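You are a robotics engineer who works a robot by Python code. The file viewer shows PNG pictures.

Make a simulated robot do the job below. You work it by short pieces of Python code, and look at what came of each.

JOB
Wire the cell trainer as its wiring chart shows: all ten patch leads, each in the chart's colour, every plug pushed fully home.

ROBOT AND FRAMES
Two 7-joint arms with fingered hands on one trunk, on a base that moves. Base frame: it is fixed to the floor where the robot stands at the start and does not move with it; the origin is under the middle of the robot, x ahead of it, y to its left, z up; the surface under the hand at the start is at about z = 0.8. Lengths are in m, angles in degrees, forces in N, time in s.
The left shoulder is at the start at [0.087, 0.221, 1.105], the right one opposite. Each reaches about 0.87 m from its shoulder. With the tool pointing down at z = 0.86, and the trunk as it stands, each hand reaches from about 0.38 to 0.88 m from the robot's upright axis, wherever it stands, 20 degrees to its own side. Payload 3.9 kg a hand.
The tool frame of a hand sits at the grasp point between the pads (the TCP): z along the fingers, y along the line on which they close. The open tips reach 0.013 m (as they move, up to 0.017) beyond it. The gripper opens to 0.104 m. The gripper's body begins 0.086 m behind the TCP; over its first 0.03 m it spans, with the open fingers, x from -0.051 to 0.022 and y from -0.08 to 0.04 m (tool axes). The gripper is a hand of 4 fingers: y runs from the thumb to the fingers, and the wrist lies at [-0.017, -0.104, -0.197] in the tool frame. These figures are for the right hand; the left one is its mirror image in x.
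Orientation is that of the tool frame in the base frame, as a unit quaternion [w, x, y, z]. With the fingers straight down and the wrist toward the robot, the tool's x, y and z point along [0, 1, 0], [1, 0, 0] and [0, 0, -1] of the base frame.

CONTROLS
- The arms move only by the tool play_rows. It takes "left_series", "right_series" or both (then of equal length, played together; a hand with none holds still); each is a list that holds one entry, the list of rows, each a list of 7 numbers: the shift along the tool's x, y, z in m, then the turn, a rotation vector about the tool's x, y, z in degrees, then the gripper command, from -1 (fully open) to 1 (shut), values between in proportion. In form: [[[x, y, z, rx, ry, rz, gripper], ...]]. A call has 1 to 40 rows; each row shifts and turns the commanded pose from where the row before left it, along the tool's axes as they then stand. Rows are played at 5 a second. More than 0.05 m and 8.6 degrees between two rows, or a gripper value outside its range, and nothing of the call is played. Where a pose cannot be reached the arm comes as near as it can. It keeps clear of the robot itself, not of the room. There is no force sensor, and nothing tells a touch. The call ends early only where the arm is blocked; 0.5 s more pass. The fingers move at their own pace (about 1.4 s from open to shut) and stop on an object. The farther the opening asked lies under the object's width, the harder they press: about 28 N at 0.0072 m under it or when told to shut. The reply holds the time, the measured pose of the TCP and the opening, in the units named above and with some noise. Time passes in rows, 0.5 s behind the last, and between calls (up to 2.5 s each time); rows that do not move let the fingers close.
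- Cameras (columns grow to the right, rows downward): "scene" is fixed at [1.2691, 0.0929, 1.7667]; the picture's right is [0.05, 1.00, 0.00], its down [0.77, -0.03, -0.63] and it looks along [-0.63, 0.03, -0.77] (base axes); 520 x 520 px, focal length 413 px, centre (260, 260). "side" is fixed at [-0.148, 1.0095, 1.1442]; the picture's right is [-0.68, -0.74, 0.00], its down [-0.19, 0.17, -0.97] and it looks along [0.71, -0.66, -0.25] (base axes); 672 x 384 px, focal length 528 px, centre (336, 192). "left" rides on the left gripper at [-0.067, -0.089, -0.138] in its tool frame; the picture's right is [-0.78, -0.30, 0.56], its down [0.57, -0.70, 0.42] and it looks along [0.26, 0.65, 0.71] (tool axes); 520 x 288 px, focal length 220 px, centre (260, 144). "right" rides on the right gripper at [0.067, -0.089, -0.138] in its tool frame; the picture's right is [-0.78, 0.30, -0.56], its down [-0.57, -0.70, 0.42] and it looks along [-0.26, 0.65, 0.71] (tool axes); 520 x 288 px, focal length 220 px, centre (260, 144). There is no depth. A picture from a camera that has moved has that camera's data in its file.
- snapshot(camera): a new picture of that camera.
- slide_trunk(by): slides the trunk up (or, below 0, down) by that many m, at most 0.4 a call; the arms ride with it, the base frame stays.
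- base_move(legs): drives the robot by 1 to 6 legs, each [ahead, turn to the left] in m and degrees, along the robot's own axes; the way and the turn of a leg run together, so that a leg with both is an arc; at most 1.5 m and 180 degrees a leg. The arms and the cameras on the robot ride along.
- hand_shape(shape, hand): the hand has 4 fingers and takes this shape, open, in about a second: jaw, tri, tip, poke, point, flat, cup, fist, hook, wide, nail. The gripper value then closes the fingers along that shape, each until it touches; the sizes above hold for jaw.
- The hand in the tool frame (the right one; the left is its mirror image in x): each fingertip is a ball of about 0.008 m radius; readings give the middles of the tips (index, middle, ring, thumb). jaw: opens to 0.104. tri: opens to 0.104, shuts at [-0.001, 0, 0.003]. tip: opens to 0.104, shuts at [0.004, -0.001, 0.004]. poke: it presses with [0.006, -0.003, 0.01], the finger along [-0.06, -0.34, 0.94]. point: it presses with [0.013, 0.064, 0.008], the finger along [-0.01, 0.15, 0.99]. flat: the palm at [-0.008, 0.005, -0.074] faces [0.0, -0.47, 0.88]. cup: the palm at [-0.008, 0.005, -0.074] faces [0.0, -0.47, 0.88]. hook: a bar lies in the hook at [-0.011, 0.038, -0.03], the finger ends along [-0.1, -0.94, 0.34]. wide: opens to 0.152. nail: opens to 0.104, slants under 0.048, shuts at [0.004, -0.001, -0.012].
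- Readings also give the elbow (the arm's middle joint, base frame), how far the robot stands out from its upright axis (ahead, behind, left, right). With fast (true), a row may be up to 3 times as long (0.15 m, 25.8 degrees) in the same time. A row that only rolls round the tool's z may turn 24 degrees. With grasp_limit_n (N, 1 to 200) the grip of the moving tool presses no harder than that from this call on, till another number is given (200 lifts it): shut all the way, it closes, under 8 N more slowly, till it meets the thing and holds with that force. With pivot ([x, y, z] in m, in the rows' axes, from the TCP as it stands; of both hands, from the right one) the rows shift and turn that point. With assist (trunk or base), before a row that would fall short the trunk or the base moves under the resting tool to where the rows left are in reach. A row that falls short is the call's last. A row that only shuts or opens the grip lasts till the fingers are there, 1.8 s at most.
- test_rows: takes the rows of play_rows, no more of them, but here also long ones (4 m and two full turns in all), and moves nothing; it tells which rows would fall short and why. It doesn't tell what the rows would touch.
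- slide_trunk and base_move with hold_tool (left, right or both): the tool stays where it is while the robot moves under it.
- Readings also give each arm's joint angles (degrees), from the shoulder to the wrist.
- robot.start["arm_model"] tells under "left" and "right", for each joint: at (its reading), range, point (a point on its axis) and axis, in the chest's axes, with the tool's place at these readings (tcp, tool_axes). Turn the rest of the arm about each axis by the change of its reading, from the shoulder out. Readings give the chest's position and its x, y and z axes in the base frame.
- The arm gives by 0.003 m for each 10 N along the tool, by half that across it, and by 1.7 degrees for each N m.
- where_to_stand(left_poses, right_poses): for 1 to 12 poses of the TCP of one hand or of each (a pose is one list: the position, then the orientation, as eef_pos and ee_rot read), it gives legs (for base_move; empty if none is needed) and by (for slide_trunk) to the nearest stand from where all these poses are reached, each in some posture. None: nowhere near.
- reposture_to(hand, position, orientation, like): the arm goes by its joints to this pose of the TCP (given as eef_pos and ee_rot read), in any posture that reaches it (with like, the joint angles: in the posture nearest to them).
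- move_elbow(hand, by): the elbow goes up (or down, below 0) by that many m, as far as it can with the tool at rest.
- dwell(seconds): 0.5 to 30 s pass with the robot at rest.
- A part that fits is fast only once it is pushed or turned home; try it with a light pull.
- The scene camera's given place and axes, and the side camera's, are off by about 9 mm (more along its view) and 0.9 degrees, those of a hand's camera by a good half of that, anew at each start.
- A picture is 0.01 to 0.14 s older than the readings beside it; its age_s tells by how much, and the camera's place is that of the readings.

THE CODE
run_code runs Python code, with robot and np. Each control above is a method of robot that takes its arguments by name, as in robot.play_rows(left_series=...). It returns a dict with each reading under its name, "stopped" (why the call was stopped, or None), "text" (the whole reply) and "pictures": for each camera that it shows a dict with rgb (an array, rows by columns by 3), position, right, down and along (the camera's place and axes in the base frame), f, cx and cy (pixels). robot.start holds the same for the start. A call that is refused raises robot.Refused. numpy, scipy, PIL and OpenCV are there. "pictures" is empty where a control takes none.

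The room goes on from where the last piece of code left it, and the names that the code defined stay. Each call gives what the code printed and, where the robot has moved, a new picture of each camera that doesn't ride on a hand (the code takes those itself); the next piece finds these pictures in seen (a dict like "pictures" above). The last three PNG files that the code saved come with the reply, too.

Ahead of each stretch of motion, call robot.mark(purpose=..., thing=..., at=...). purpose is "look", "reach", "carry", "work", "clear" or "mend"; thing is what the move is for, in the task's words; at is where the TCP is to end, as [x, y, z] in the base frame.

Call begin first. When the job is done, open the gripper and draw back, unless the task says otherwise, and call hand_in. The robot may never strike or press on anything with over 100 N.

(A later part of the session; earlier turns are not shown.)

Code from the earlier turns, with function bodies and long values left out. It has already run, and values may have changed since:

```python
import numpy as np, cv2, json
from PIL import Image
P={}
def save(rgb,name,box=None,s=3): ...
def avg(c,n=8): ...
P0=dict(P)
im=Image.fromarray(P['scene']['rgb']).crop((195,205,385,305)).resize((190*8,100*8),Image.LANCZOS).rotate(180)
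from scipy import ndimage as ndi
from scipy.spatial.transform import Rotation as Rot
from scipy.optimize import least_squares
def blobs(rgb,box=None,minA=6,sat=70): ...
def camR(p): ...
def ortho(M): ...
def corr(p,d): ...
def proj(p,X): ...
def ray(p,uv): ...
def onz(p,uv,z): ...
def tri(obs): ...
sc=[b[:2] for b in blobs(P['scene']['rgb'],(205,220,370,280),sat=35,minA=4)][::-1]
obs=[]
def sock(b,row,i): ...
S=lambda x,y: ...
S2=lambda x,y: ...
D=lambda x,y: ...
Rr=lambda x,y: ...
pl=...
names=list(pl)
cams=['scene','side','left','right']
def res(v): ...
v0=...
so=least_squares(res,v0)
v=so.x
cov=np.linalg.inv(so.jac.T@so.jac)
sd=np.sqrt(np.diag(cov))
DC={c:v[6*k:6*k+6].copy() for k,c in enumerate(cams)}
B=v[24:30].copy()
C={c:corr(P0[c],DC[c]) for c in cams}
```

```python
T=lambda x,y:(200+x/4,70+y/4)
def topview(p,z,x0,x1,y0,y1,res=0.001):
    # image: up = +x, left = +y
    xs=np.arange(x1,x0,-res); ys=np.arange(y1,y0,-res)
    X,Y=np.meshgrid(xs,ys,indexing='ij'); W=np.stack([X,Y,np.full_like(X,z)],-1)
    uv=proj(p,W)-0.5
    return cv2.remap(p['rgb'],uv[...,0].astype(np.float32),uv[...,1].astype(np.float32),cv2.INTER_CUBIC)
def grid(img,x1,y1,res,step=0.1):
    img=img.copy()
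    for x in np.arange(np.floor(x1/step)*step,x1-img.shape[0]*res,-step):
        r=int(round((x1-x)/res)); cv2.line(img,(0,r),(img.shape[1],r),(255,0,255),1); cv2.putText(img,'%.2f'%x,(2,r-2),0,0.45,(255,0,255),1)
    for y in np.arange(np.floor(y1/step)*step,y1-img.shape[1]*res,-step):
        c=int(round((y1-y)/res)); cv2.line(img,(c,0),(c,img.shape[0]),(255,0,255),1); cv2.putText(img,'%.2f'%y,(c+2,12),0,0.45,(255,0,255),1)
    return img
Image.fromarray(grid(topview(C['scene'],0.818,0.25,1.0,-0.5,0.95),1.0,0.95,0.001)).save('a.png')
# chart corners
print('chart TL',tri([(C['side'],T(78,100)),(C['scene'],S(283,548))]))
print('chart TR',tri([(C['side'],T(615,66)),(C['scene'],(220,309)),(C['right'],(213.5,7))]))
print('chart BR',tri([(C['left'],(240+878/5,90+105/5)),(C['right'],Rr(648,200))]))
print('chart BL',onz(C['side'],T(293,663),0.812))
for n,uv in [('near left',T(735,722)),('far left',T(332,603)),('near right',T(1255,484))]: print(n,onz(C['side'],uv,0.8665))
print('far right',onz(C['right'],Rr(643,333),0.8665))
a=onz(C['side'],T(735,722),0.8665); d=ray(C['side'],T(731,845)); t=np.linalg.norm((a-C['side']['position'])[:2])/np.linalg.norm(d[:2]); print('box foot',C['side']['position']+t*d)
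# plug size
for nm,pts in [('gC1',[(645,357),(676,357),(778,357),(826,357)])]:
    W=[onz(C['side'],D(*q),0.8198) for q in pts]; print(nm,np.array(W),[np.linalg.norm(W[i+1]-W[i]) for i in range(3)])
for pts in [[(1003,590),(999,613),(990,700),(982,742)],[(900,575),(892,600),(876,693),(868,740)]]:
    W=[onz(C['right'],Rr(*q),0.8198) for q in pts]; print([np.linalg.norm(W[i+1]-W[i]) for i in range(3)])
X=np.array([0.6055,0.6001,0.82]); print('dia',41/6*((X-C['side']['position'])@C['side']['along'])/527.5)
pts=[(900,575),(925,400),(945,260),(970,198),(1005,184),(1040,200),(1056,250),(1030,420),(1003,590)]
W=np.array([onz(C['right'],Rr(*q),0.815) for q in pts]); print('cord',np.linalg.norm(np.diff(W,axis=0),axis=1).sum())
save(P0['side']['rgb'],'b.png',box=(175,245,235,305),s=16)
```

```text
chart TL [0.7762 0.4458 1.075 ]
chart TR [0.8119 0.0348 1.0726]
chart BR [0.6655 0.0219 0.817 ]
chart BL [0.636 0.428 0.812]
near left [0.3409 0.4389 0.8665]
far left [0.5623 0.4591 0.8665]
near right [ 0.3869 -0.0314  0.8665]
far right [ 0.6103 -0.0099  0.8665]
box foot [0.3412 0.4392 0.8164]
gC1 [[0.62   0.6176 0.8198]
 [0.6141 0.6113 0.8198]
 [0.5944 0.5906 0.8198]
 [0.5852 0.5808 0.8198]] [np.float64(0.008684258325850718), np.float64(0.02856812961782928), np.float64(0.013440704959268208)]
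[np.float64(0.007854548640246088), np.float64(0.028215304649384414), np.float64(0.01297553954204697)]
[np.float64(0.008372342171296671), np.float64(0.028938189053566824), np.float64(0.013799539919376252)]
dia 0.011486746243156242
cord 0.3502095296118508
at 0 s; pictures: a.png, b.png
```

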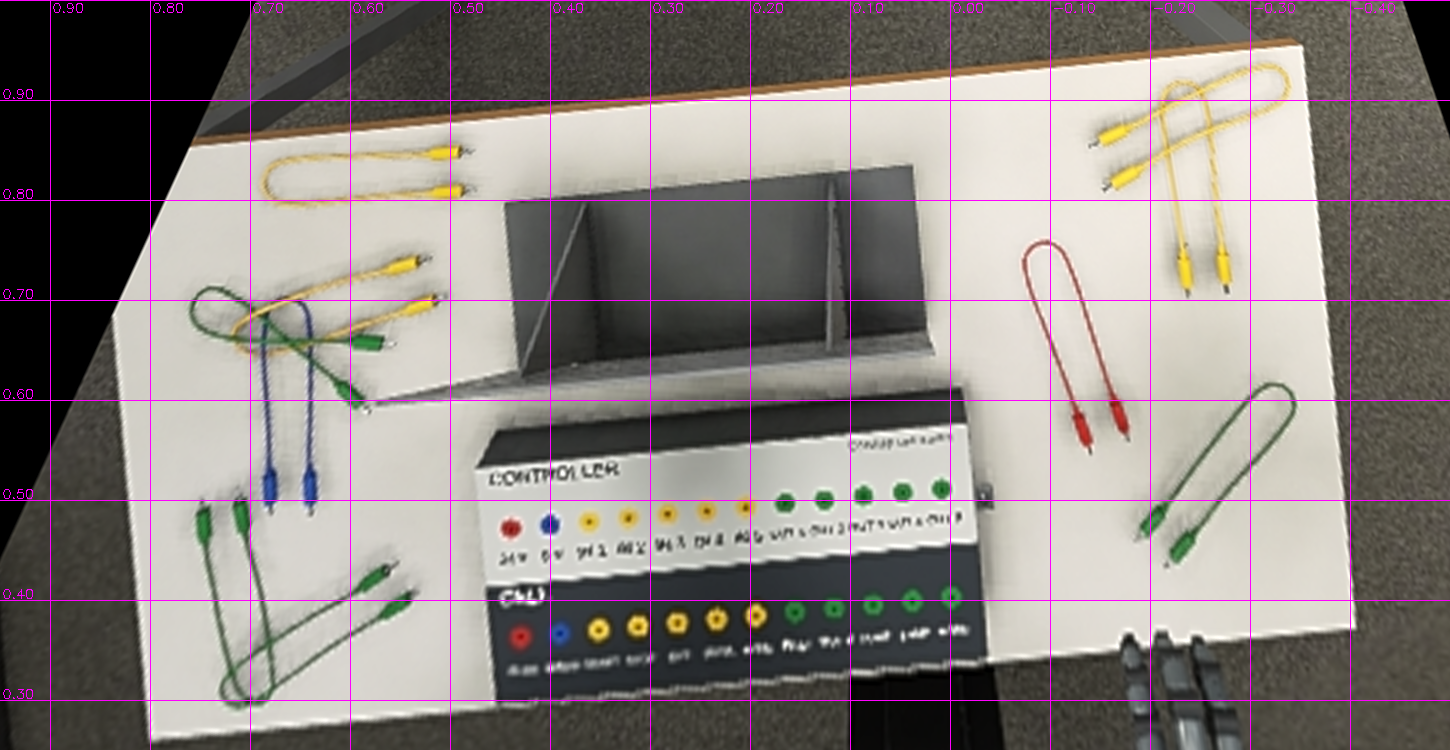

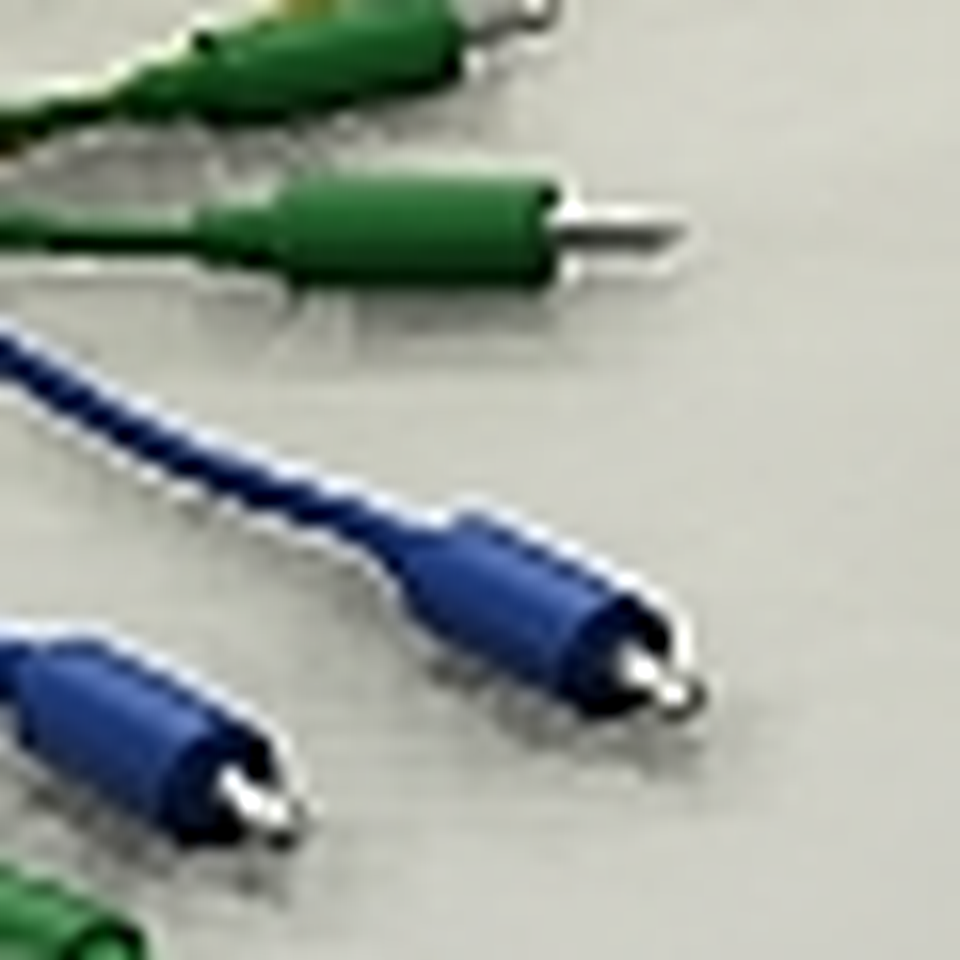

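```python
import time, inspect, os
print(os.cpu_count())
print([m for m in dir(robot) if not m.startswith('_')])
rs=[robot.snapshot(camera='left') for _ in range(6)]
print(rs[0].keys())
print(np.array([r['pictures']['left']['position'] for r in rs]))
print(np.array([r['pictures']['left']['along'] for r in rs]))
AM=robot.start['arm_model']
def q2R(q): return Rot.from_quat([q[1],q[2],q[3],q[0]]).as_matrix()
def R2q(R):
    q=Rot.from_matrix(R).as_quat(); return [float(q[3]),float(q[0]),float(q[1]),float(q[2])]
def rod(a,t):
    K=np.array([[0,-a[2],a[1]],[a[2],0,-a[0]],[-a[1],a[0],0]]); return np.eye(3)+np.sin(t)*K+(1-np.cos(t))*K@K
ARM={h:dict(at=np.array(AM[h]['at']),rng=np.array(AM[h]['range']),pt=np.array(AM[h]['point']),ax=np.array([np.array(a)/np.linalg.norm(a) for a in AM[h]['axis']]),tcp=np.array(AM[h]['tcp']),R=ortho(np.array(AM[h]['tool_axes']).T)) for h in AM}
def fk(h,q,full=False):
    A=ARM[h]; R=np.eye(3); t=np.zeros(3); pts=[];axs=[]
    for i in range(7):
        pts.append(R@A['pt'][i]+t); axs.append(R@A['ax'][i])
        Ri=rod(A['ax'][i],np.radians(q[i]-A['at'][i]))
        t=t+R@(A['pt'][i]-Ri@A['pt'][i]); R=R@Ri
    if full: return R@A['tcp']+t,R@A['R'],np.array(pts),np.array(axs)
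    return R@A['tcp']+t,R@A['R']
for h in ARM:
    p,R,pts,axs=fk(h,np.zeros(7),True); print(h,p,R,pts,axs,sep='\n')
try: print(inspect.signature(robot.play_rows))
except Exception as e: print(e)
```

```text
2
['Refused', 'start']
dict_keys(['stopped', 'text', 'taken', 'pictures'])
[[0.4278 0.1855 1.279 ]
 [0.4278 0.1855 1.279 ]
 [0.4278 0.1855 1.279 ]
 [0.4278 0.1855 1.279 ]
 [0.4278 0.1855 1.279 ]
 [0.4278 0.1855 1.279 ]]
[[ 0.6472  0.264  -0.7152]
 [ 0.6472  0.264  -0.7152]
 [ 0.6472  0.264  -0.7152]
 [ 0.6472  0.264  -0.7152]
 [ 0.6472  0.264  -0.7152]
 [ 0.6472  0.264  -0.7152]]
left
[ 0.035   0.2677 -0.8497]
[[-0.      0.7989 -0.6014]
 [ 1.      0.     -0.    ]
 [-0.     -0.6014 -0.7989]]
[[ 0.0698  0.1535  0.0001]
 [ 0.0698  0.223   0.0001]
 [ 0.0698  0.2229 -0.0866]
 [ 0.0996  0.2229 -0.289 ]
 [ 0.0698  0.2229 -0.3981]
 [ 0.0698  0.2845 -0.6299]
 [ 0.0699  0.2845 -0.6849]]
[[ 0.0001 -0.9553 -0.2956]
 [ 1.      0.      0.0003]
 [-0.0002  0.      1.    ]
 [-0.     -1.      0.    ]
 [-0.0003  0.0001  1.    ]
 [ 0.     -1.      0.0001]
 [-0.0004  0.      1.    ]]
right
[ 0.0351 -0.2679 -0.8496]
[[-0.      0.7988 -0.6016]
 [ 1.      0.0001  0.    ]
 [ 0.0001 -0.6016 -0.7988]]
[[ 0.0698 -0.1536  0.0001]
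 [ 0.0698 -0.2231  0.0001]
 [ 0.0697 -0.2232 -0.0867]
 [ 0.0997 -0.2232 -0.2891]
 [ 0.0699 -0.2231 -0.3981]
 [ 0.07   -0.2847 -0.6299]
 [ 0.0699 -0.2847 -0.6848]]
[[-0.0001 -0.9553  0.2955]
 [-1.      0.     -0.0003]
 [ 0.0003  0.     -1.    ]
 [ 0.     -1.     -0.0001]
 [ 0.0003  0.     -1.    ]
 [ 0.0001 -1.     -0.0001]
 [ 0.0003  0.0001 -1.    ]]
(**given)
at 0 s; pictures: none, as the robot has not moved
```

```python
SG={'right':1,'left':-1}
ALPHA=np.radians(35)
def hd(deg): return np.array([np.cos(np.radians(deg)),np.sin(np.radians(deg)),0.])
DOWN=np.array([0,0,-1.]); UP=-DOWN
def a_tool(h,al=None):
    al=ALPHA if al is None else al; return np.array([SG[h]*np.cos(al),0,np.sin(al)])
def n_tool(h,al=None):
    al=ALPHA if al is None else al; return np.array([-SG[h]*np.sin(al),0,np.cos(al)])
def frame(a,n):
    a=a/np.linalg.norm(a); n=n-a*(a@n); n=n/np.linalg.norm(n); return np.stack([a,n,np.cross(a,n)],1)
def Rof(h,aw,nw,al=None): return frame(aw,nw)@frame(a_tool(h,al),n_tool(h,al)).T
PIN={h:np.array([SG[h]*0.004,-0.001,0.004]) for h in SG}
def tcp_for(h,P_,R): return np.asarray(P_)-R@PIN[h]
def rotz(d): return Rot.from_euler('z',d,degrees=True).as_matrix()
def rv(R): return Rot.from_matrix(R).as_rotvec()
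def ik(h,p,R,q0,iters=60,wc=0.3):
    A=ARM[h]; q=np.array(q0,float); lo,hi=A['rng'].T; mid=(lo+hi)/2; half=(hi-lo)/2
    for it in range(iters):
        pc,Rc,pts,axs=fk(h,q,True)
        e=np.r_[p-pc,0.2*rv(R@Rc.T)]
        J=np.vstack([np.cross(axs,pc-pts).T,0.2*axs.T])
        Ji=J.T@np.linalg.inv(J@J.T+1e-4*np.eye(6))
        u=(q-mid)/half; g=-wc*u**5*(it<iters-8)
        dq=np.degrees(Ji@e+(np.eye(7)-Ji@J)@g)
        m=np.abs(dq).max()
        if m>15: dq*=15/m
        q=np.clip(q+dq,lo+1,hi-1)
        if m<0.02: break
    pc,Rc=fk(h,q); return q,np.linalg.norm(p-pc)+0.2*np.linalg.norm(rv(R@Rc.T))
def tochest(st,p,R):
    Z=rotz(st[2]); return Z.T@(p-np.array([st[0],st[1],st[3]])),Z.T@R
def margin(h,q):
    lo,hi=ARM[h]['rng'].T; return np.minimum(q-lo,hi-q).min()
def solve(h,st,p,R,q0=None):
    pc,Rc=tochest(st,p,R); q,e=ik(h,pc,Rc,ARM[h]['at'] if q0 is None else q0); return q,e
st=(0,0,0,1.098)
t0=time.time()
for h in SG:
    for st in [(0,0,0,1.098),(0,0.2,0,1.098),(0,0.2,0,1.25)]:
      print(h,st)
      for row,i in [(0,0),(0,11),(1,0),(1,11)]:
        for be in ([5,-25,35]):
            R=Rof(h,DOWN,hd(be)); p=tcp_for(h,sock(B,row,i)+[0,0,0.02],R)
            q,e=solve(h,st,p,R); el=fk(h,q,True)[2][3]
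            print('  ',row,i,be,q.round(),round(e,3),round(margin(h,q)),el.round(2))
print(time.time()-t0)
```

```text
right (0, 0, 0, 1.098)
   0 0 5 [ 120.  -22. -109.   38. -104.   22. -171.] 0.014 1 [0.27 0.01 0.06]
   0 0 -25 [ 114.  -22.  -89.   10. -124.   54. -169.] 0.313 1 [0.28 0.01 0.05]
   0 0 35 [ 123.  -17. -119.   44. -140.  -13. -142.] 0.0 6 [ 0.28 -0.01  0.08]
   0 11 5 [ 101.   61. -103.  121. -159.   24. -157.] 0.0 5 [ 0.32 -0.38  0.11]
   0 11 -25 [ 122.   36. -115.  117. -147.   56. -123.] 0.0 17 [ 0.33 -0.24  0.18]
   0 11 35 [  41.   33.  -26.   88.  -89.   61. -171.] 0.512 1 [ 0.29 -0.34 -0.16]
   1 0 5 [ 134.  -19. -101.   61. -122.   35. -146.] 0.0 4 [0.25 0.01 0.12]
   1 0 -25 [ 127.  -22.  -90.   36. -118.   65. -152.] 0.196 1 [0.25 0.02 0.09]
   1 0 35 [ 124.   -6. -101.   71. -146.    8. -148.] 0.0 17 [ 0.3  -0.04  0.12]
   1 11 5 [  96.   68.  -97.  142. -162.   39. -156.] 0.0 2 [ 0.29 -0.41  0.1 ]
   1 11 -25 [ 132.   29. -115.  133. -143.   69. -108.] 0.0 11 [ 0.31 -0.19  0.22]
   1 11 35 [  30.   47.  -29.  115.  -90.   54. -171.] 0.456 1 [ 0.23 -0.41 -0.16]
right (0, 0.2, 0, 1.098)
   0 0 5 [ 122.   17. -107.   99. -151.   36. -132.] 0.0 13 [ 0.34 -0.14  0.16]
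   0 0 -25 [ 129.   -0. -108.   82. -123.   57. -130.] 0.0 23 [ 0.3  -0.06  0.15]
   0 0 35 [ 110.   29. -104.   95. -154.   -0. -161.] 0.0 10 [ 0.36 -0.22  0.12]
   0 11 5 [  15.   58.   -7.  108.  -90.   49. -171.] 0.444 1 [ 0.16 -0.46 -0.14]
   0 11 -25 [  87.   89.  -95.  133. -158.   39. -159.] 0.0 6 [ 0.21 -0.47  0.09]
   0 11 35 [  28.   36.    1.   82.  -85.   81. -171.] 0.586 1 [ 0.23 -0.38 -0.19]
   1 0 5 [ 130.   14. -103.  114. -150.   51. -122.] 0.0 14 [ 0.31 -0.12  0.19]
   1 0 -25 [ 135.   -1. -100.   96. -122.   69. -121.] 0.0 22 [ 0.28 -0.04  0.17]
   1 0 35 [ 107.   34.  -97.  116. -159.   18. -157.] 0.0 5 [ 0.36 -0.24  0.12]
   1 11 5 [  16.  118.  -29.  141. -158.   -5. -171.] 0.0 1 [ 0.09 -0.48  0.13]
   1 11 -25 [  13.  104.  -20.  143. -156.   43. -164.] 0.111 1 [ 0.11 -0.5   0.07]
   1 11 35 [  11.   32.   12.  107.  -88.   88. -171.] 0.552 1 [ 0.15 -0.38 -0.23]
right (0, 0.2, 0, 1.25)
   0 0 5 [ 108.   -1. -118.   87. -163.   43. -114.] 0.058 1 [ 0.35 -0.09  0.06]
   0 0 -25 [ 108.  -14. -115.   68. -140.   59. -123.] 0.0 9 [ 0.31 -0.03  0.03]
   0 0 35 [  83.   21.  -99.   82. -163.    1. -171.] 0.021 1 [ 0.38 -0.22 -0.02]
   0 11 5 [  50.   81.  -78.  111. -163.   -4. -171.] 0.077 1 [ 0.21 -0.48 -0.01]
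   0 11 -25 [  29.   71.  -54.  122. -163.   38. -171.] 0.106 1 [ 0.19 -0.48 -0.09]
   0 11 35 [ 12.  50. -26.  81. -61.  62.  21.] 0.0 53 [ 0.15 -0.43 -0.18]
   1 0 5 [ 121.  -11. -118.  101. -163.   58. -102.] 0.013 1 [ 0.3  -0.03  0.09]
   1 0 -25 [ 114.  -18. -111.   82. -138.   73. -114.] 0.0 5 [ 0.29 -0.01  0.05]
   1 0 35 [  76.   26.  -95.  103. -163.   18. -171.] 0.064 1 [ 0.37 -0.25 -0.05]
   1 11 5 [  15.   91.  -49.  128. -163.   -1. -171.] 0.116 1 [ 0.12 -0.51 -0.01]
   1 11 -25 [  -1.   74.  -34.  139. -163.   42. -171.] 0.169 1 [ 0.09 -0.5  -0.1 ]
   1 11 35 [  67.   88. -102.  110. -163.  -37. -171.] 0.138 1 [ 0.2  -0.49  0.04]
left (0, 0, 0, 1.098)
   0 0 5 [ -15.   45.   30.  121.   91.  -66. -103.] 0.0 23 [ 0.03  0.44 -0.19]
   0 0 -25 [  -1.   55.   26.   97.  114.  -91. -130.] 0.0 24 [ 0.09  0.47 -0.16]
   0 0 35 [-26.  55.  15. 134.  40. -40. -47.] 0.0 10 [-0.01  0.46 -0.15]
   0 11 5 [ 40.  54. -62. 130.   9. -48.  -7.] 0.0 14 [ 0.25  0.42 -0.12]
   0 11 -25 [ 39.  62. -49. 128.  71. -31. -69.] 0.0 16 [ 0.24  0.45 -0.09]
   0 11 35 [ 52.  40. -73. 123.  -2. -84.  19.] 0.0 21 [ 0.31  0.35 -0.12]
   1 0 5 [ -29.   30.   44.  136.   95.  -75. -107.] 0.0 8 [-0.05  0.38 -0.21]
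   1 0 -25 [ -21.   48.   42.  115.  119.  -94. -129.] 0.0 21 [-0.    0.45 -0.17]
   1 0 35 [-35.  19.  27. 143.  49. -60. -76.] 0.112 1 [-0.09  0.32 -0.23]
   1 11 5 [ 26.  50. -62. 143.  -4. -61. -11.] 0.017 1 [ 0.2   0.42 -0.18]
   1 11 -25 [ 26.  67. -48. 143.  47. -33. -52.] 0.034 1 [ 0.19  0.47 -0.11]
   1 11 35 [ 23.  21. -66. 131. -29. -93.  -4.] 0.0 13 [ 0.2   0.29 -0.25]
left (0, 0.2, 0, 1.098)
   0 0 5 [-12.  91. -15. 139.  24. -13. -17.] 0.0 5 [ 0.08  0.51 -0.  ]
   0 0 -25 [  -3.   50.    9.  127.  100.  -68. -109.] 0.0 17 [ 0.09  0.45 -0.18]
   0 0 35 [  7.  74. -36. 143.  -2. -57.   8.] 0.0 1 [ 0.12  0.49 -0.09]
   0 11 5 [ 65.  22. -79. 104.   7. -59.   9.] 0.0 40 [ 0.36  0.25 -0.1 ]
   0 11 -25 [ 63.  33. -73. 108.  37. -31. -31.] 0.0 36 [ 0.35  0.3  -0.09]
   0 11 35 [ 87.   9. -93.  92.  21. -84.  42.] 0.0 31 [ 0.37  0.15 -0.02]
   1 0 5 [-50.  38.  11. 143.  55. -48. -81.] 0.311 1 [-0.13  0.38 -0.15]
   1 0 -25 [ -25.   46.   22.  143.  102.  -68. -110.] 0.024 1 [-0.02  0.44 -0.18]
   1 0 35 [-30.  89. -17. 143. -20. -56.  23.] 0.205 1 [ 0.03  0.51 -0.01]
   1 11 5 [ 67.  19. -86. 116.   1. -74.  18.] 0.0 28 [ 0.36  0.23 -0.1 ]
   1 11 -25 [ 57.  32. -76. 122.  18. -42. -17.] 0.0 22 [ 0.33  0.31 -0.12]
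   1 11 35 [ 112.    4. -104.  106.   42.  -87.   66.] 0.0 27 [0.35 0.1  0.09]
left (0, 0.2, 0, 1.25)
   0 0 5 [ -6.  69. -38. 120.   2.  -7. -20.] 0.0 24 [ 0.07  0.49 -0.12]
   0 0 -25 [  -7.   41.   -2.  113.   94.  -63. -129.] 0.0 31 [ 0.07  0.41 -0.22]
   0 0 35 [  3.  62. -51. 121. -31. -44.  22.] 0.0 23 [ 0.1   0.47 -0.15]
   0 11 5 [ 47.  14. -82.  85. -16. -45.  12.] 0.0 37 [ 0.3   0.23 -0.19]
   0 11 -25 [ 52.  25. -83.  89.  16. -15. -23.] 0.0 48 [ 0.32  0.28 -0.16]
   0 11 35 [ 55.  -2. -88.  69. -11. -74.  34.] 0.0 21 [ 0.3   0.15 -0.17]
   1 0 5 [-32.  66. -26. 129. -27.  -3.  -5.] 0.0 15 [-0.02  0.48 -0.11]
   1 0 -25 [ -27.   41.    4.  130.   93.  -61. -131.] 0.0 14 [-0.03  0.41 -0.2 ]
   1 0 35 [-11.  69. -53. 132. -47. -49.  31.] 0.0 12 [ 0.05  0.48 -0.13]
   1 11 5 [ 38.  13. -86.  96. -24. -57.  12.] 0.0 36 [ 0.26  0.24 -0.22]
   1 11 -25 [ 41.  26. -83. 103.  -1. -27. -17.] 0.0 41 [ 0.28  0.3  -0.2 ]
   1 11 35 [ 45.  -5. -91.  80. -19. -87.  32.] 0.0 18 [ 0.27  0.15 -0.21]
1.516153335571289
at 0 s; pictures: none, as the robot has not moved
```

```python
def heading_of(cam,u_back,u_front,z=0.8198):
    a=onz(cam,u_back,z); b=onz(cam,u_front,z); d=b-a; return np.degrees(np.arctan2(d[1],d[0]))
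PL={n:np.r_[v[31+2*k:33+2*k],0.82] for k,n in enumerate(names)}
PL['gD1']=onz(C['scene'],S2(615,203),0.82); PL['gD2']=onz(C['scene'],S2(562,163),0.82)
sc_=C['scene']
HD={'r1':heading_of(sc_,S2(752,382),S2(728,308)),'r2':heading_of(sc_,S2(668,408),S2(647,332)),
'yC1':heading_of(sc_,S2(465,700),S2(470,603)),'yC2':heading_of(sc_,S2(372,712),S2(378,613)),
'yD1':heading_of(sc_,S2(540,875),S2(636,822)),'yD2':heading_of(sc_,S2(550,970),S2(657,923)),
'gD1':heading_of(sc_,S2(585,232),S2(655,172)),'gD2':heading_of(sc_,S2(532,186),S2(602,133)),
'gA1':heading_of(sc_,S(158,223),S(96,262)),'gA2':heading_of(sc_,S(214,260),S(147,301)),
'gB1':heading_of(sc_,S(450,330),S(500,402)),'gB2':heading_of(sc_,S(521,312),S(562,384)),
'b1':heading_of(sc_,S(374,446),S(339,368)),'b2':heading_of(sc_,S(454,440),S(420,368)),
'gC1':heading_of(sc_,S(375,586),S(288,537)),'gC2':heading_of(sc_,S(380,658),S(278,657)),
'yA1':heading_of(sc_,S(283,717),S(192,749)),'yA2':heading_of(sc_,S(352,792),S(250,822)),
'yB1':heading_of(sc_,S(302,960),S(192,968)),'yB2':heading_of(sc_,S(335,1047),S(222,1055))}
for n in HD: print(n,PL[n],round(HD[n]))
# analytic IK over the elbow swivel
def seg_pts(a,b,n=6): return a+(b-a)*np.linspace(0,1,n)[:,None]
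CH0=np.array([0.668,0.022,0.815]); CHu=np.array([-0.091,0.996,0]); CHv=np.array([0.812,0.035,1.073])-CH0; CHv-=CHu*(CHv@CHu); CHh=np.linalg.norm(CHv); CHv/=CHh
def d_chart(X):
    r=X-CH0; u=np.clip(r@CHu,0,0.412); w=np.clip(r@CHv,0,CHh); return np.linalg.norm(r-u[:,None]*CHu-w[:,None]*CHv,axis=1)
def d_box(X,top=0.8665):
    r=(X-np.array([0.475,0.214,0]))@rotz(5.2); e=np.maximum(np.abs(r[:,:2])-[0.112,0.236],0); return np.sqrt((e**2).sum(1)+np.maximum(X[:,2]-top,0)**2)
def armclear(h,st,q):
    p,R,pts,axs=fk(h,q,True); Z=rotz(st[2]); o=np.array([st[0],st[1],st[3]]); W=pts@Z.T+o; p=Z@p+o; R=Z@R
    X=np.vstack([seg_pts(W[1],W[3]),seg_pts(W[3],W[5]),seg_pts(W[5],p+R@[-0.01*SG[h],-0.02,-0.1],4),[p+R@[0.067*SG[h],-0.089,-0.138]]])
    rad=np.r_[[.065]*6,[.06]*6,.06,.055,.05,.045,.03]
    return (np.minimum(np.minimum(d_chart(X),d_box(X)),X[:,2]-0.814)-rad).min()
seeds=[np.array(s,float) for s in [(50,50,-40,90,40,-60,20),(20,30,-30,80,0,-40,-40),(80,60,-70,80,80,-60,60),(30,40,10,80,100,-70,-100)]]
def best(h,st,p,R,seeds=seeds):
    b=None
    for s in seeds:
        q,e=solve(h,st,p,R,s)
        if e<0.002:
            sc=min(margin(h,q),30)
            if b is None or sc>b[0]: b=(sc,q)
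    return b
def pickpose(h,n,dz=0.0):
    R=Rof(h,hd(HD[n]),DOWN); return tcp_for(h,PL[n]+[0,0,0.002+dz],R),R
for n in HD:
  for h in SG:
    p,R=pickpose(h,n); w=p+R@[-0.017*SG[h],-0.104,-0.197]
    print(n,h,'wrist',w.round(2),'flange',(R@[0,.6,.8]).round(2))
```

```text
r1 [ 0.5724 -0.1315  0.82  ] -161
r2 [ 0.5851 -0.1686  0.82  ] -161
yC1 [ 0.7282 -0.2341  0.82  ] -173
yC2 [ 0.7325 -0.2728  0.82  ] -173
yD1 [ 0.8223 -0.1732  0.82  ] 121
yD2 [ 0.8651 -0.1622  0.82  ] 114
gD1 [ 0.4814 -0.2018  0.82  ] 141
gD2 [ 0.4543 -0.2315  0.82  ] 138
gA1 [0.3969 0.5496 0.82  ] -56
gA2 [0.424 0.573 0.82 ] -58
gB1 [0.4874 0.7093 0.82  ] 11
gB2 [0.478  0.7472 0.82  ] 4
b1 [0.511  0.6405 0.82  ] -178
b2 [0.5117 0.68   0.82  ] -178
gC1 [0.6055 0.6001 0.82  ] -132
gC2 [0.658  0.5812 0.82  ] -93
yA1 [0.6961 0.5271 0.82  ] -72
yA2 [0.735  0.5451 0.82  ] -75
yB1 [0.8091 0.5009 0.82  ] -88
yB2 [0.8492 0.5032 0.82  ] -88
r1 right wrist [ 0.73 -0.18  0.97] flange [-0.63  0.41 -0.66]
r1 left wrist [0.66 0.01 0.97] flange [-0.23 -0.72 -0.66]
r2 right wrist [ 0.74 -0.22  0.97] flange [-0.63  0.42 -0.66]
r2 left wrist [ 0.68 -0.03  0.97] flange [-0.24 -0.71 -0.66]
yC1 right wrist [ 0.87 -0.32  0.97] flange [-0.53  0.54 -0.66]
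yC1 left wrist [ 0.85 -0.12  0.97] flange [-0.39 -0.65 -0.66]
yC2 right wrist [ 0.88 -0.36  0.97] flange [-0.53  0.54 -0.66]
yC2 left wrist [ 0.85 -0.15  0.97] flange [-0.38 -0.65 -0.66]
yD1 right wrist [ 0.8  -0.34  0.97] flange [ 0.28  0.7  -0.66]
yD1 left wrist [ 0.98 -0.23  0.97] flange [-0.75  0.09 -0.66]
yD2 right wrist [ 0.82 -0.32  0.97] flange [ 0.36  0.66 -0.66]
yD2 left wrist [ 1.01 -0.24  0.97] flange [-0.73  0.18 -0.66]
gD1 right wrist [ 0.52 -0.37  0.97] flange [ 0.02  0.76 -0.66]
gD1 left wrist [ 0.65 -0.2   0.97] flange [-0.73 -0.18 -0.66]
gD2 right wrist [ 0.48 -0.4   0.97] flange [ 0.06  0.75 -0.66]
gD2 left wrist [ 0.62 -0.24  0.97] flange [-0.74 -0.14 -0.66]
gA1 right wrist [0.41 0.72 0.97] flange [-0.25 -0.71 -0.66]
gA1 left wrist [0.24 0.6  0.97] flange [ 0.75 -0.05 -0.66]
gA2 right wrist [0.44 0.74 0.97] flange [-0.26 -0.71 -0.66]
gA2 left wrist [0.27 0.63 0.97] flange [ 0.75 -0.07 -0.66]
gB1 right wrist [0.34 0.79 0.97] flange [ 0.56 -0.5  -0.66]
gB1 left wrist [0.38 0.58 0.97] flange [ 0.34  0.68 -0.66]
gB2 right wrist [0.34 0.84 0.97] flange [ 0.5  -0.56 -0.66]
gB2 left wrist [0.35 0.63 0.97] flange [ 0.41  0.63 -0.66]
b1 right wrist [0.65 0.54 0.97] flange [-0.48  0.58 -0.66]
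b1 left wrist [0.64 0.75 0.97] flange [-0.44 -0.62 -0.66]
b2 right wrist [0.65 0.58 0.97] flange [-0.48  0.58 -0.66]
b2 left wrist [0.64 0.79 0.97] flange [-0.44 -0.62 -0.66]
gC1 right wrist [0.77 0.63 0.97] flange [-0.75  0.07 -0.66]
gC1 left wrist [0.62 0.77 0.97] flange [ 0.13 -0.74 -0.66]
gC2 right wrist [0.77 0.71 0.97] flange [-0.62 -0.43 -0.66]
gC2 left wrist [0.56 0.72 0.97] flange [ 0.57 -0.49 -0.66]
yA1 right wrist [0.75 0.68 0.97] flange [-0.43 -0.62 -0.66]
yA1 left wrist [0.56 0.62 0.97] flange [ 0.71 -0.25 -0.66]
yA2 right wrist [0.8  0.7  0.97] flange [-0.46 -0.6  -0.66]
yA2 left wrist [0.6  0.65 0.97] flange [ 0.7  -0.29 -0.66]
yB1 right wrist [0.91 0.64 0.97] flange [-0.58 -0.48 -0.66]
yB1 left wrist [0.7  0.63 0.97] flange [ 0.62 -0.44 -0.66]
yB2 right wrist [0.95 0.64 0.97] flange [-0.59 -0.48 -0.66]
yB2 left wrist [0.74 0.63 0.97] flange [ 0.61 -0.44 -0.66]
at 0 s; pictures: none, as the robot has not moved
```

```python
Z0={}
for h in SG:
    p,R,pts,axs=fk(h,np.zeros(7),True); Z0[h]=dict(p=p,R=R,pts=pts,axs=axs)
def rodv(a,t):
    K=np.array([[0,-a[2],a[1]],[a[2],0,-a[0]],[-a[1],a[0],0]]); return np.eye(3)+np.sin(t)[:,None,None]*K+(1-np.cos(t))[:,None,None]*(K@K)
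def fk4(h,Q):
    z=Z0[h]; n=len(Q); R=np.tile(np.eye(3),(n,1,1)); t=np.zeros((n,3)); pts=[];axs=[]
    for i in range(4):
        pts.append(R@z['pts'][i]+t); axs.append(R@z['axs'][i]); Ri=rodv(z['axs'][i],Q[:,i])
        t=t+np.einsum('nij,nj->ni',R,z['pts'][i]-Ri@z['pts'][i]); R=R@Ri
    return R@z['pts'][5]+t,R,np.stack(pts,1),np.stack(axs,1)
def allik(h,p,R,branch=-1,q3s=np.arange(-140,80,6.)):
    z=Z0[h]; wt=z['R'].T@(z['pts'][5]-z['p']); w=p+R@wt
    n=len(q3s); Q=np.radians(np.stack([np.clip(20-0.6*q3s,-20,110),np.full(n,35.),q3s,np.full(n,90.)],1))
    for it in range(14):
        W,Rf,pts,axs=fk4(h,Q); e=w-W
        J=np.cross(axs,W[:,None]-pts)[:,[0,1,3]].transpose(0,2,1)
        dq=np.linalg.solve(J.transpose(0,2,1)@J+1e-5*np.eye(3),np.einsum('nji,nj->ni',J,e)[...,None])[...,0]
        dq*=np.minimum(1,0.5/(np.abs(dq).max(1,keepdims=True)+1e-9)); Q[:,[0,1,3]]+=dq; Q[:,3]=np.clip(Q[:,3],0.25,2.7)
    W,Rf,pts,axs=fk4(h,Q); ok=np.linalg.norm(w-W,axis=1)<1e-3
    M=Rf.transpose(0,2,1)@R@z['R'].T   # = Rz(s q5) Ry(-q6) Rz(s q7)
    s=-SG[h]; th=np.arccos(np.clip(M[:,2,2],-1,1))*(-branch); sn=np.sign(th)
    A=np.arctan2(M[:,1,2]*sn,M[:,0,2]*sn); Cc=np.arctan2(M[:,2,1]*sn,-M[:,2,0]*sn)
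    q=np.degrees(np.c_[Q,s*A,-th,s*Cc]); lo,hi=ARM[h]['rng'].T
    m=np.minimum(q-lo,hi-q).min(1); ok&=m>0
    return q[ok],m[ok]
def bestq(h,st,p,R,branch=-1,clear=True):
    q,m=allik(h,*tochest(st,p,R),branch)
    if not len(q): return None,-1,0
    sc=np.minimum(m,np.minimum(q[:,3]-22,30))
    if clear:
        cl=np.array([armclear(h,st,x) for x in q]); sc=np.minimum(sc,cl*1000)
    k=np.argmax(sc); return q[k],sc[k],(m>8).sum()
q,s,n=bestq('right',(0.12,0,0,1.1),*pickpose('right','r1')); print(q,s,n,fk('right',q)[0],tochest((0.12,0,0,1.1),*pickpose('right','r1'))[0])
t0=time.time()
for st in [(0,0.2,5,1.2),(-0.06,0.2,5,1.2),(-0.1,0.2,5,1.15),(-0.06,0.2,5,1.3),(-0.06,0.0,20,1.2),(-0.03,0.05,20,1.2)]:
    print(st)
    for h in SG:
        for row in (0,1):
            print('  ',h,row,[round(bestq(h,st,tcp_for(h,sock(B,row,i)+[0,0,.02],Rof(h,DOWN,hd(5))),Rof(h,DOWN,hd(5)),clear=False)[1]) for i in range(12)])
print(time.time()-t0)
```

```text
[  90.4235   48.0901 -122.       74.5988  160.6597  -79.8427  -86.6012] -33.86326907347033 13 [ 0.4399 -0.2233 -0.351 ] [ 0.4573 -0.1287 -0.277 ]
(0, 0.2, 5, 1.2)
   right 0 [30, 30, 30, 30, 27, 24, 22, 21, 21, 22, 23, 25]
   right 1 [30, 25, 20, 14, 11, 8, 6, 4, 4, 5, 7, 10]
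   left 0 [22, 21, 21, 22, 23, 25, 28, 30, 30, 30, 30, 30]
   left 1 [5, 4, 4, 5, 8, 10, 13, 17, 22, 28, 30, 30]
(-0.06, 0.2, 5, 1.2)
   right 0 [30, 30, 30, 30, 30, 30, 30, 30, 30, 30, 30, 30]
   right 1 [30, 30, 26, 22, 19, 16, 15, 14, 14, 14, 16, 19]
   left 0 [30, 30, 30, 30, 30, 30, 30, 30, 30, 30, 30, 30]
   left 1 [14, 13, 14, 15, 17, 19, 22, 26, 30, 30, 30, 30]
(-0.1, 0.2, 5, 1.15)
   right 0 [30, 30, 30, 30, 30, 30, 30, 30, 30, 30, 30, 30]
   right 1 [30, 30, 27, 24, 20, 18, 16, 15, 15, 16, 18, 20]
   left 0 [30, 30, 30, 30, 30, 30, 30, 30, 30, 30, 30, 30]
   left 1 [16, 15, 15, 16, 18, 20, 24, 28, 30, 30, 30, 30]
(-0.06, 0.2, 5, 1.3)
   right 0 [30, 30, 30, 30, 30, 30, 30, 30, 30, 30, 30, 30]
   right 1 [30, 30, 30, 30, 30, 30, 29, 28, 28, 29, 30, 30]
   left 0 [30, 30, 30, 30, 30, 30, 30, 30, 30, 30, 30, 26]
   left 1 [29, 28, 28, 29, 30, 30, 30, 30, 30, 30, 30, 30]
(-0.06, 0.0, 20, 1.2)
   right 0 [29, 30, 30, 30, 30, 30, 30, 30, 30, 30, 27, 26]
   right 1 [30, 30, 30, 30, 30, 30, 25, 20, 16, 13, 10, 8]
   left 0 [30, 30, 30, 30, 30, 30, 30, 30, 30, 30, 30, 30]
   left 1 [30, 30, 30, 30, 29, 28, 27, 27, 28, 30, 30, 30]
(-0.03, 0.05, 20, 1.2)
   right 0 [30, 30, 30, 30, 30, 30, 29, 26, 23, 21, 19, 19]
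   right 1 [30, 30, 30, 30, 25, 19, 14, 11, 7, 5, 3, 3]
   left 0 [30, 30, 30, 30, 30, 30, 30, 30, 30, 30, 30, 30]
   left 1 [30, 28, 25, 23, 21, 21, 21, 22, 24, 26, 30, 30]
2.1491572856903076
at 0 s; pictures: none, as the robot has not moved
```

```python
def fkv(h,Q):
    z=Z0[h]; n=len(Q); R=np.tile(np.eye(3),(n,1,1)); t=np.zeros((n,3)); pts=[];axs=[]
    for i in range(7):
        pts.append(R@z['pts'][i]+t); axs.append(R@z['axs'][i]); Ri=rodv(z['axs'][i],Q[:,i])
        t=t+np.einsum('nij,nj->ni',R,z['pts'][i]-Ri@z['pts'][i]); R=R@Ri
    return R@z['p']+t,R@z['R'],np.stack(pts,1),np.stack(axs,1)
def allik(h,p,R,branch=-1,q3s=np.arange(-140,80,6.)):
    z=Z0[h]; wt=z['R'].T@(z['pts'][5]-z['p']); w=p+R@wt
    n=len(q3s); Q=np.radians(np.stack([np.clip(20-0.6*q3s,-20,110),np.full(n,35.),q3s,np.full(n,90.)],1))
    for it in range(6):
        W,Rf,pts,axs=fk4(h,Q); e=w-W
        J=np.cross(axs,W[:,None]-pts)[:,[0,1,3]].transpose(0,2,1)
        dq=np.linalg.solve(J.transpose(0,2,1)@J+1e-4*np.eye(3),np.einsum('nji,nj->ni',J,e)[...,None])[...,0]
        dq*=np.minimum(1,0.5/(np.abs(dq).max(1,keepdims=True)+1e-9)); Q[:,[0,1,3]]+=dq; Q[:,3]=np.clip(Q[:,3],0.5,2.7)
    W,Rf,pts,axs=fk4(h,Q)
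    M=Rf.transpose(0,2,1)@R@z['R'].T
    s=-SG[h]; th=np.arccos(np.clip(M[:,2,2],-1,1))*(-branch); sn=np.sign(th)
    Q=np.c_[Q,s*np.arctan2(M[:,1,2]*sn,M[:,0,2]*sn),-th,s*np.arctan2(M[:,2,1]*sn,-M[:,2,0]*sn)]
    ix=[0,1,3,4,5,6]
    for it in range(14):
        pc,Rc,pts,axs=fkv(h,Q); e=np.c_[p-pc,0.2*Rot.from_matrix(R@Rc.transpose(0,2,1)).as_rotvec()]
        J=np.concatenate([np.cross(axs,pc[:,None]-pts),0.2*axs],2)[:,ix].transpose(0,2,1)
        dq=np.linalg.solve(J.transpose(0,2,1)@J+1e-5*np.eye(6),np.einsum('nji,nj->ni',J,e)[...,None])[...,0]
        dq*=np.minimum(1,0.4/(np.abs(dq).max(1,keepdims=True)+1e-9)); Q[:,ix]+=dq; Q[:,3]=np.clip(Q[:,3],0.25,2.7)
    ok=np.linalg.norm(e,axis=1)<1e-3
    q=(np.degrees(Q)+180)%360-180; lo,hi=ARM[h]['rng'].T
    m=np.minimum(q-lo,hi-q).min(1); ok&=m>0
    return q[ok],m[ok]
q,s,n=bestq('right',(0.12,0,0,1.1),*pickpose('right','r1')); print(q,s,n,fk('right',q)[0],tochest((0.12,0,0,1.1),*pickpose('right','r1'))[0])
t0=time.time()
for st in [(0,0.2,5,1.2),(-0.06,0.2,5,1.2),(0,0.2,5,1.3),(-0.06,0.0,20,1.2),(0,0,0,1.3),(0,0,20,1.3)]:
    print(st)
    for h in SG:
        for row in (0,1):
            print('  ',h,row,[round(bestq(h,st,tcp_for(h,sock(B,row,i)+[0,0,.02],Rof(h,DOWN,hd(5))),Rof(h,DOWN,hd(5)),clear=False)[1]) for i in range(12)])
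print(time.time()-t0)
for n in ['r1','yC1','yD1','gD1']:
  for h in SG:
    for st in [(0,0,0,1.1),(0.1,0,0,1.1),(0.2,0,0,1.1),(0.2,0,0,1.2),(0.2,0.0,-20,1.1),(0.25,0,0,1.1)]:
        q,s,k=bestq(h,st,*pickpose(h,n))
        if q is not None: print(n,h,st,q.round(),round(s),k)
```

```text
[ 74.6978  51.3587 -80.      82.931  137.2118 -89.1507 -57.1135] 25.849293157191497 11 [ 0.4573 -0.1287 -0.277 ] [ 0.4573 -0.1287 -0.277 ]
(0, 0.2, 5, 1.2)
   right 0 [30, 30, 30, 30, 30, 28, 27, 28, 29, 30, 30, 30]
   right 1 [30, 28, 23, 17, 14, 13, 11, 11, 12, 14, 16, 17]
   left 0 [30, 29, 28, 27, 27, 29, 30, 30, 30, 30, 30, 30]
   left 1 [15, 13, 11, 11, 12, 13, 16, 20, 26, 30, 30, 30]
(-0.06, 0.2, 5, 1.2)
   right 0 [30, 30, 30, 30, 30, 30, 30, 30, 30, 30, 30, 28]
   right 1 [30, 30, 28, 25, 22, 21, 20, 20, 21, 23, 25, 26]
   left 0 [30, 30, 30, 30, 30, 30, 30, 30, 30, 30, 30, 30]
   left 1 [23, 21, 20, 20, 20, 22, 25, 28, 30, 30, 30, 30]
(0, 0.2, 5, 1.3)
   right 0 [30, 30, 30, 30, 30, 30, 30, 30, 30, 30, 30, 30]
   right 1 [30, 30, 30, 30, 30, 30, 28, 28, 29, 30, 30, 30]
   left 0 [30, 30, 30, 30, 30, 30, 30, 30, 30, 30, 30, 30]
   left 1 [30, 30, 28, 28, 29, 30, 30, 30, 30, 30, 30, 30]
(-0.06, 0.0, 20, 1.2)
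   right 0 [29, 30, 30, 30, 30, 30, 30, 30, 30, 30, 30, 30]
   right 1 [30, 30, 30, 30, 30, 30, 28, 22, 19, 16, 15, 14]
   left 0 [30, 30, 30, 30, 30, 30, 30, 30, 30, 30, 30, 30]
   left 1 [30, 29, 26, 25, 30, 30, 30, 30, 30, 30, 30, 30]
(0, 0, 0, 1.3)
   right 0 [-1, -1, 6, 16, 24, 30, 30, 30, 30, 30, 30, 30]
   right 1 [-1, 3, 12, 20, 28, 30, 30, 30, 30, 30, 30, 30]
   left 0 [30, 30, 30, 30, 30, 30, 30, 30, 30, 30, 30, 30]
   left 1 [30, 30, 30, 30, 30, 30, 30, 29, 28, 28, 29, 30]
(0, 0, 20, 1.3)
   right 0 [19, 28, 30, 30, 30, 30, 30, 30, 30, 30, 30, 30]
   right 1 [19, 27, 30, 30, 30, 30, 30, 30, 30, 27, 25, 24]
   left 0 [30, 30, 30, 30, 30, 30, 30, 30, 30, 30, 30, 30]
   left 1 [30, 30, 30, 30, 30, 30, 30, 30, 30, 30, 30, 30]
5.068442344665527
r1 right (0.1, 0, 0, 1.1) [ 75.  48. -80.  76. 137. -92. -59.] 23 10
r1 right (0.2, 0, 0, 1.1) [ 67.  63. -74. 106. 133. -82. -49.] 30 13
r1 right (0.2, 0, 0, 1.2) [ 66.  54. -86.  96. 130. -75. -59.] 30 14
r1 right (0.2, 0.0, -20, 1.1) [ 84.  30. -86.  82. 139. -87. -57.] 25 8
r1 right (0.25, 0, 0, 1.1) [ 75.  69. -86. 117. 138. -73. -50.] 26 15
r1 left (0, 0, 0, 1.1) [ 73.  12. -56.  47. 111. -71. -24.] 24 18
r1 left (0.1, 0, 0, 1.1) [ 83.  33. -86.  85. 135. -44. -15.] 24 17
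r1 left (0.2, 0, 0, 1.1) [ 92.  40. -98. 110. 134. -25.  -6.] 24 17
r1 left (0.2, 0, 0, 1.2) [ 78.  33. -98. 100. 124. -24.  -9.] 24 16
r1 left (0.2, 0.0, -20, 1.1) [  95.   68. -110.  128.  127.  -13.    2.] 16 19
r1 left (0.25, 0, 0, 1.1) [  98.   41. -104.  120.  127.  -14.    4.] 24 15
yC1 right (0.2, 0, 0, 1.1) [ 77.  49. -86.  54. 143. -98. -68.] 17 8
yC1 right (0.2, 0, 0, 1.2) [  62.   33.  -62.   34.  117. -103.  -75.] 12 10
yC1 right (0.25, 0, 0, 1.1) [ 72.  61. -80.  76. 140. -92. -62.] 23 11
yC1 left (0.2, 0.0, -20, 1.1) [ 104.   20. -134.   51. -155.  -59.  -56.] 9 20
yC1 left (0.25, 0, 0, 1.1) [ 62. -16. -20.  47.  65. -88. -23.] 7 13
yD1 right (0.1, 0, 0, 1.1) [ 63.  30. -26.  34.  91. -72. -21.] 12 22
yD1 right (0.2, 0, 0, 1.1) [ 66.  66. -74.  83. 133. -43. -13.] 30 24
yD1 right (0.2, 0, 0, 1.2) [ 55.  55. -68.  71. 129. -43. -21.] 30 30
yD1 right (0.2, 0.0, -20, 1.1) [ 71.  26. -62.  53. 117. -59. -15.] 30 23
yD1 right (0.25, 0, 0, 1.1) [ 63.  75. -74.  97. 131. -38.  -9.] 30 21
gD1 right (0, 0, 0, 1.1) [ 47.  80. -56. 103. 133. -57. -26.] 30 18
gD1 right (0.1, 0, 0, 1.1) [ 50.  98. -68. 124. 143. -45. -32.] 20 22
gD1 right (0.2, 0, 0, 1.1) [  2. 115. -26. 138. 157. -37. -46.] 6 0
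gD1 right (0.2, 0, 0, 1.2) [  63.   97. -104.  129.  148.  -29.  -55.] 15 22
gD1 right (0.2, 0.0, -20, 1.1) [  88.   80. -104.  128.  145.  -39.  -35.] 16 18
gD1 left (0.1, 0, 0, 1.1) [ 84. -15. -62.  31. 116. -99. -54.] 8 0
gD1 left (0.2, 0, 0, 1.1) [ 85.   2. -80.  72. 133. -77. -40.] 25 8
gD1 left (0.2, 0, 0, 1.2) [ 71.  -7. -80.  59. 119. -79. -46.] 16 8
gD1 left (0.2, 0.0, -20, 1.1) [ 78.  32. -80.  97. 131. -65. -31.] 30 11
gD1 left (0.25, 0, 0, 1.1) [ 83.   4. -80.  84. 129. -71. -32.] 27 8
at 0 s; pictures: none, as the robot has not moved
```

```python
im=P0['scene']['rgb'].astype(float)/255
save((im**0.55*255).astype(np.uint8),'a.png',box=(20,0,400,260),s=4)
im=P0['side']['rgb'].astype(float)/255
save((im**0.55*255).astype(np.uint8),'b.png',box=(330,0,672,384),s=3)
for st in [(0.1,0.15,5,1.15),(0.15,0.15,5,1.15),(0.2,0.15,5,1.15),(0.25,0.15,5,1.15),(0.05,0.15,5,1.3),(0.15,0.15,5,1.3)]:
    print(st,{n:round(bestq(h,st,*pickpose(h,n))[1]) for n,h in [('r1','right'),('yC1','right'),('yD1','right'),('gD1','right'),('b1','left'),('yA1','left'),('yB1','left'),('gC1','left'),('gC2','left'),('gA2','left'),('gB1','left')]})
for st in [(0.05,0.15,5,1.3),(0.15,0.15,5,1.3),(0.15,0.15,5,1.4),(0.2,0.15,5,1.45)]:
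    print(st)
    for h in SG:
        for row in (0,1):
            print('  ',h,row,[round(bestq(h,st,tcp_for(h,sock(B,row,i)+[0,0,.02],Rof(h,DOWN,hd(15))),Rof(h,DOWN,hd(15)),clear=False)[1]) for i in range(12)])
```

```text
(0.1, 0.15, 5, 1.15) {'r1': 21, 'yC1': -1, 'yD1': -1, 'gD1': 30, 'b1': 9, 'yA1': 30, 'yB1': 30, 'gC1': 24, 'gC2': 30, 'gA2': 24, 'gB1': 22}
(0.15, 0.15, 5, 1.15) {'r1': 25, 'yC1': -1, 'yD1': 12, 'gD1': 29, 'b1': 17, 'yA1': 30, 'yB1': 30, 'gC1': 30, 'gC2': 30, 'gA2': 19, 'gB1': 17}
(0.2, 0.15, 5, 1.15) {'r1': 29, 'yC1': -1, 'yD1': 30, 'gD1': 24, 'b1': 21, 'yA1': 30, 'yB1': 30, 'gC1': 30, 'gC2': 30, 'gA2': 17, 'gB1': 12}
(0.25, 0.15, 5, 1.15) {'r1': 30, 'yC1': 16, 'yD1': 30, 'gD1': 17, 'b1': 24, 'yA1': 23, 'yB1': 30, 'gC1': 30, 'gC2': 30, 'gA2': 16, 'gB1': 9}
(0.05, 0.15, 5, 1.3) {'r1': -1, 'yC1': -1, 'yD1': -1, 'gD1': 30, 'b1': -1, 'yA1': 30, 'yB1': -1, 'gC1': -1, 'gC2': -1, 'gA2': 30, 'gB1': 30}
(0.15, 0.15, 5, 1.3) {'r1': 30, 'yC1': -1, 'yD1': -1, 'gD1': 30, 'b1': -1, 'yA1': 30, 'yB1': 10, 'gC1': -1, 'gC2': 30, 'gA2': 30, 'gB1': 30}
(0.05, 0.15, 5, 1.3)
   right 0 [30, 30, 30, 30, 30, 30, 30, 30, 30, 30, 30, 30]
   right 1 [30, 30, 30, 30, 30, 29, 27, 26, 26, 26, 27, 28]
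   left 0 [30, 30, 30, 30, 30, 30, 30, 30, 30, 30, 30, 30]
   left 1 [25, 24, 23, 22, 22, 24, 27, 30, 30, 30, 30, 30]
(0.15, 0.15, 5, 1.3)
   right 0 [30, 30, 30, 30, 30, 30, 28, 27, 26, 27, 27, 28]
   right 1 [30, 30, 30, 30, 26, 23, 20, 19, 19, 18, 19, 20]
   left 0 [26, 25, 23, 22, 22, 24, 26, 30, 30, 30, 30, 30]
   left 1 [20, 18, 17, 18, 18, 20, 23, 26, 30, 30, 30, 30]
(0.15, 0.15, 5, 1.4)
   right 0 [28, 30, 30, 30, 30, 30, 30, 30, 30, 30, 30, 30]
   right 1 [28, 30, 30, 30, 30, 30, 30, 30, 30, 30, 30, 30]
   left 0 [30, 30, 30, 30, 30, 30, 30, 30, 30, 30, 30, 30]
   left 1 [30, 30, 30, 30, 30, 30, 30, 30, 30, 30, 30, 30]
(0.2, 0.15, 5, 1.45)
   right 0 [23, 30, 30, 30, 30, 30, 30, 30, 30, 30, 30, 30]
   right 1 [24, 30, 30, 30, 30, 30, 30, 30, 30, 30, 30, 30]
   left 0 [30, 30, 30, 30, 30, 30, 30, 30, 30, 30, 30, 28]
   left 1 [30, 30, 30, 30, 30, 30, 30, 30, 30, 30, 30, 28]
at 0 s; pictures: a.png, b.png
```

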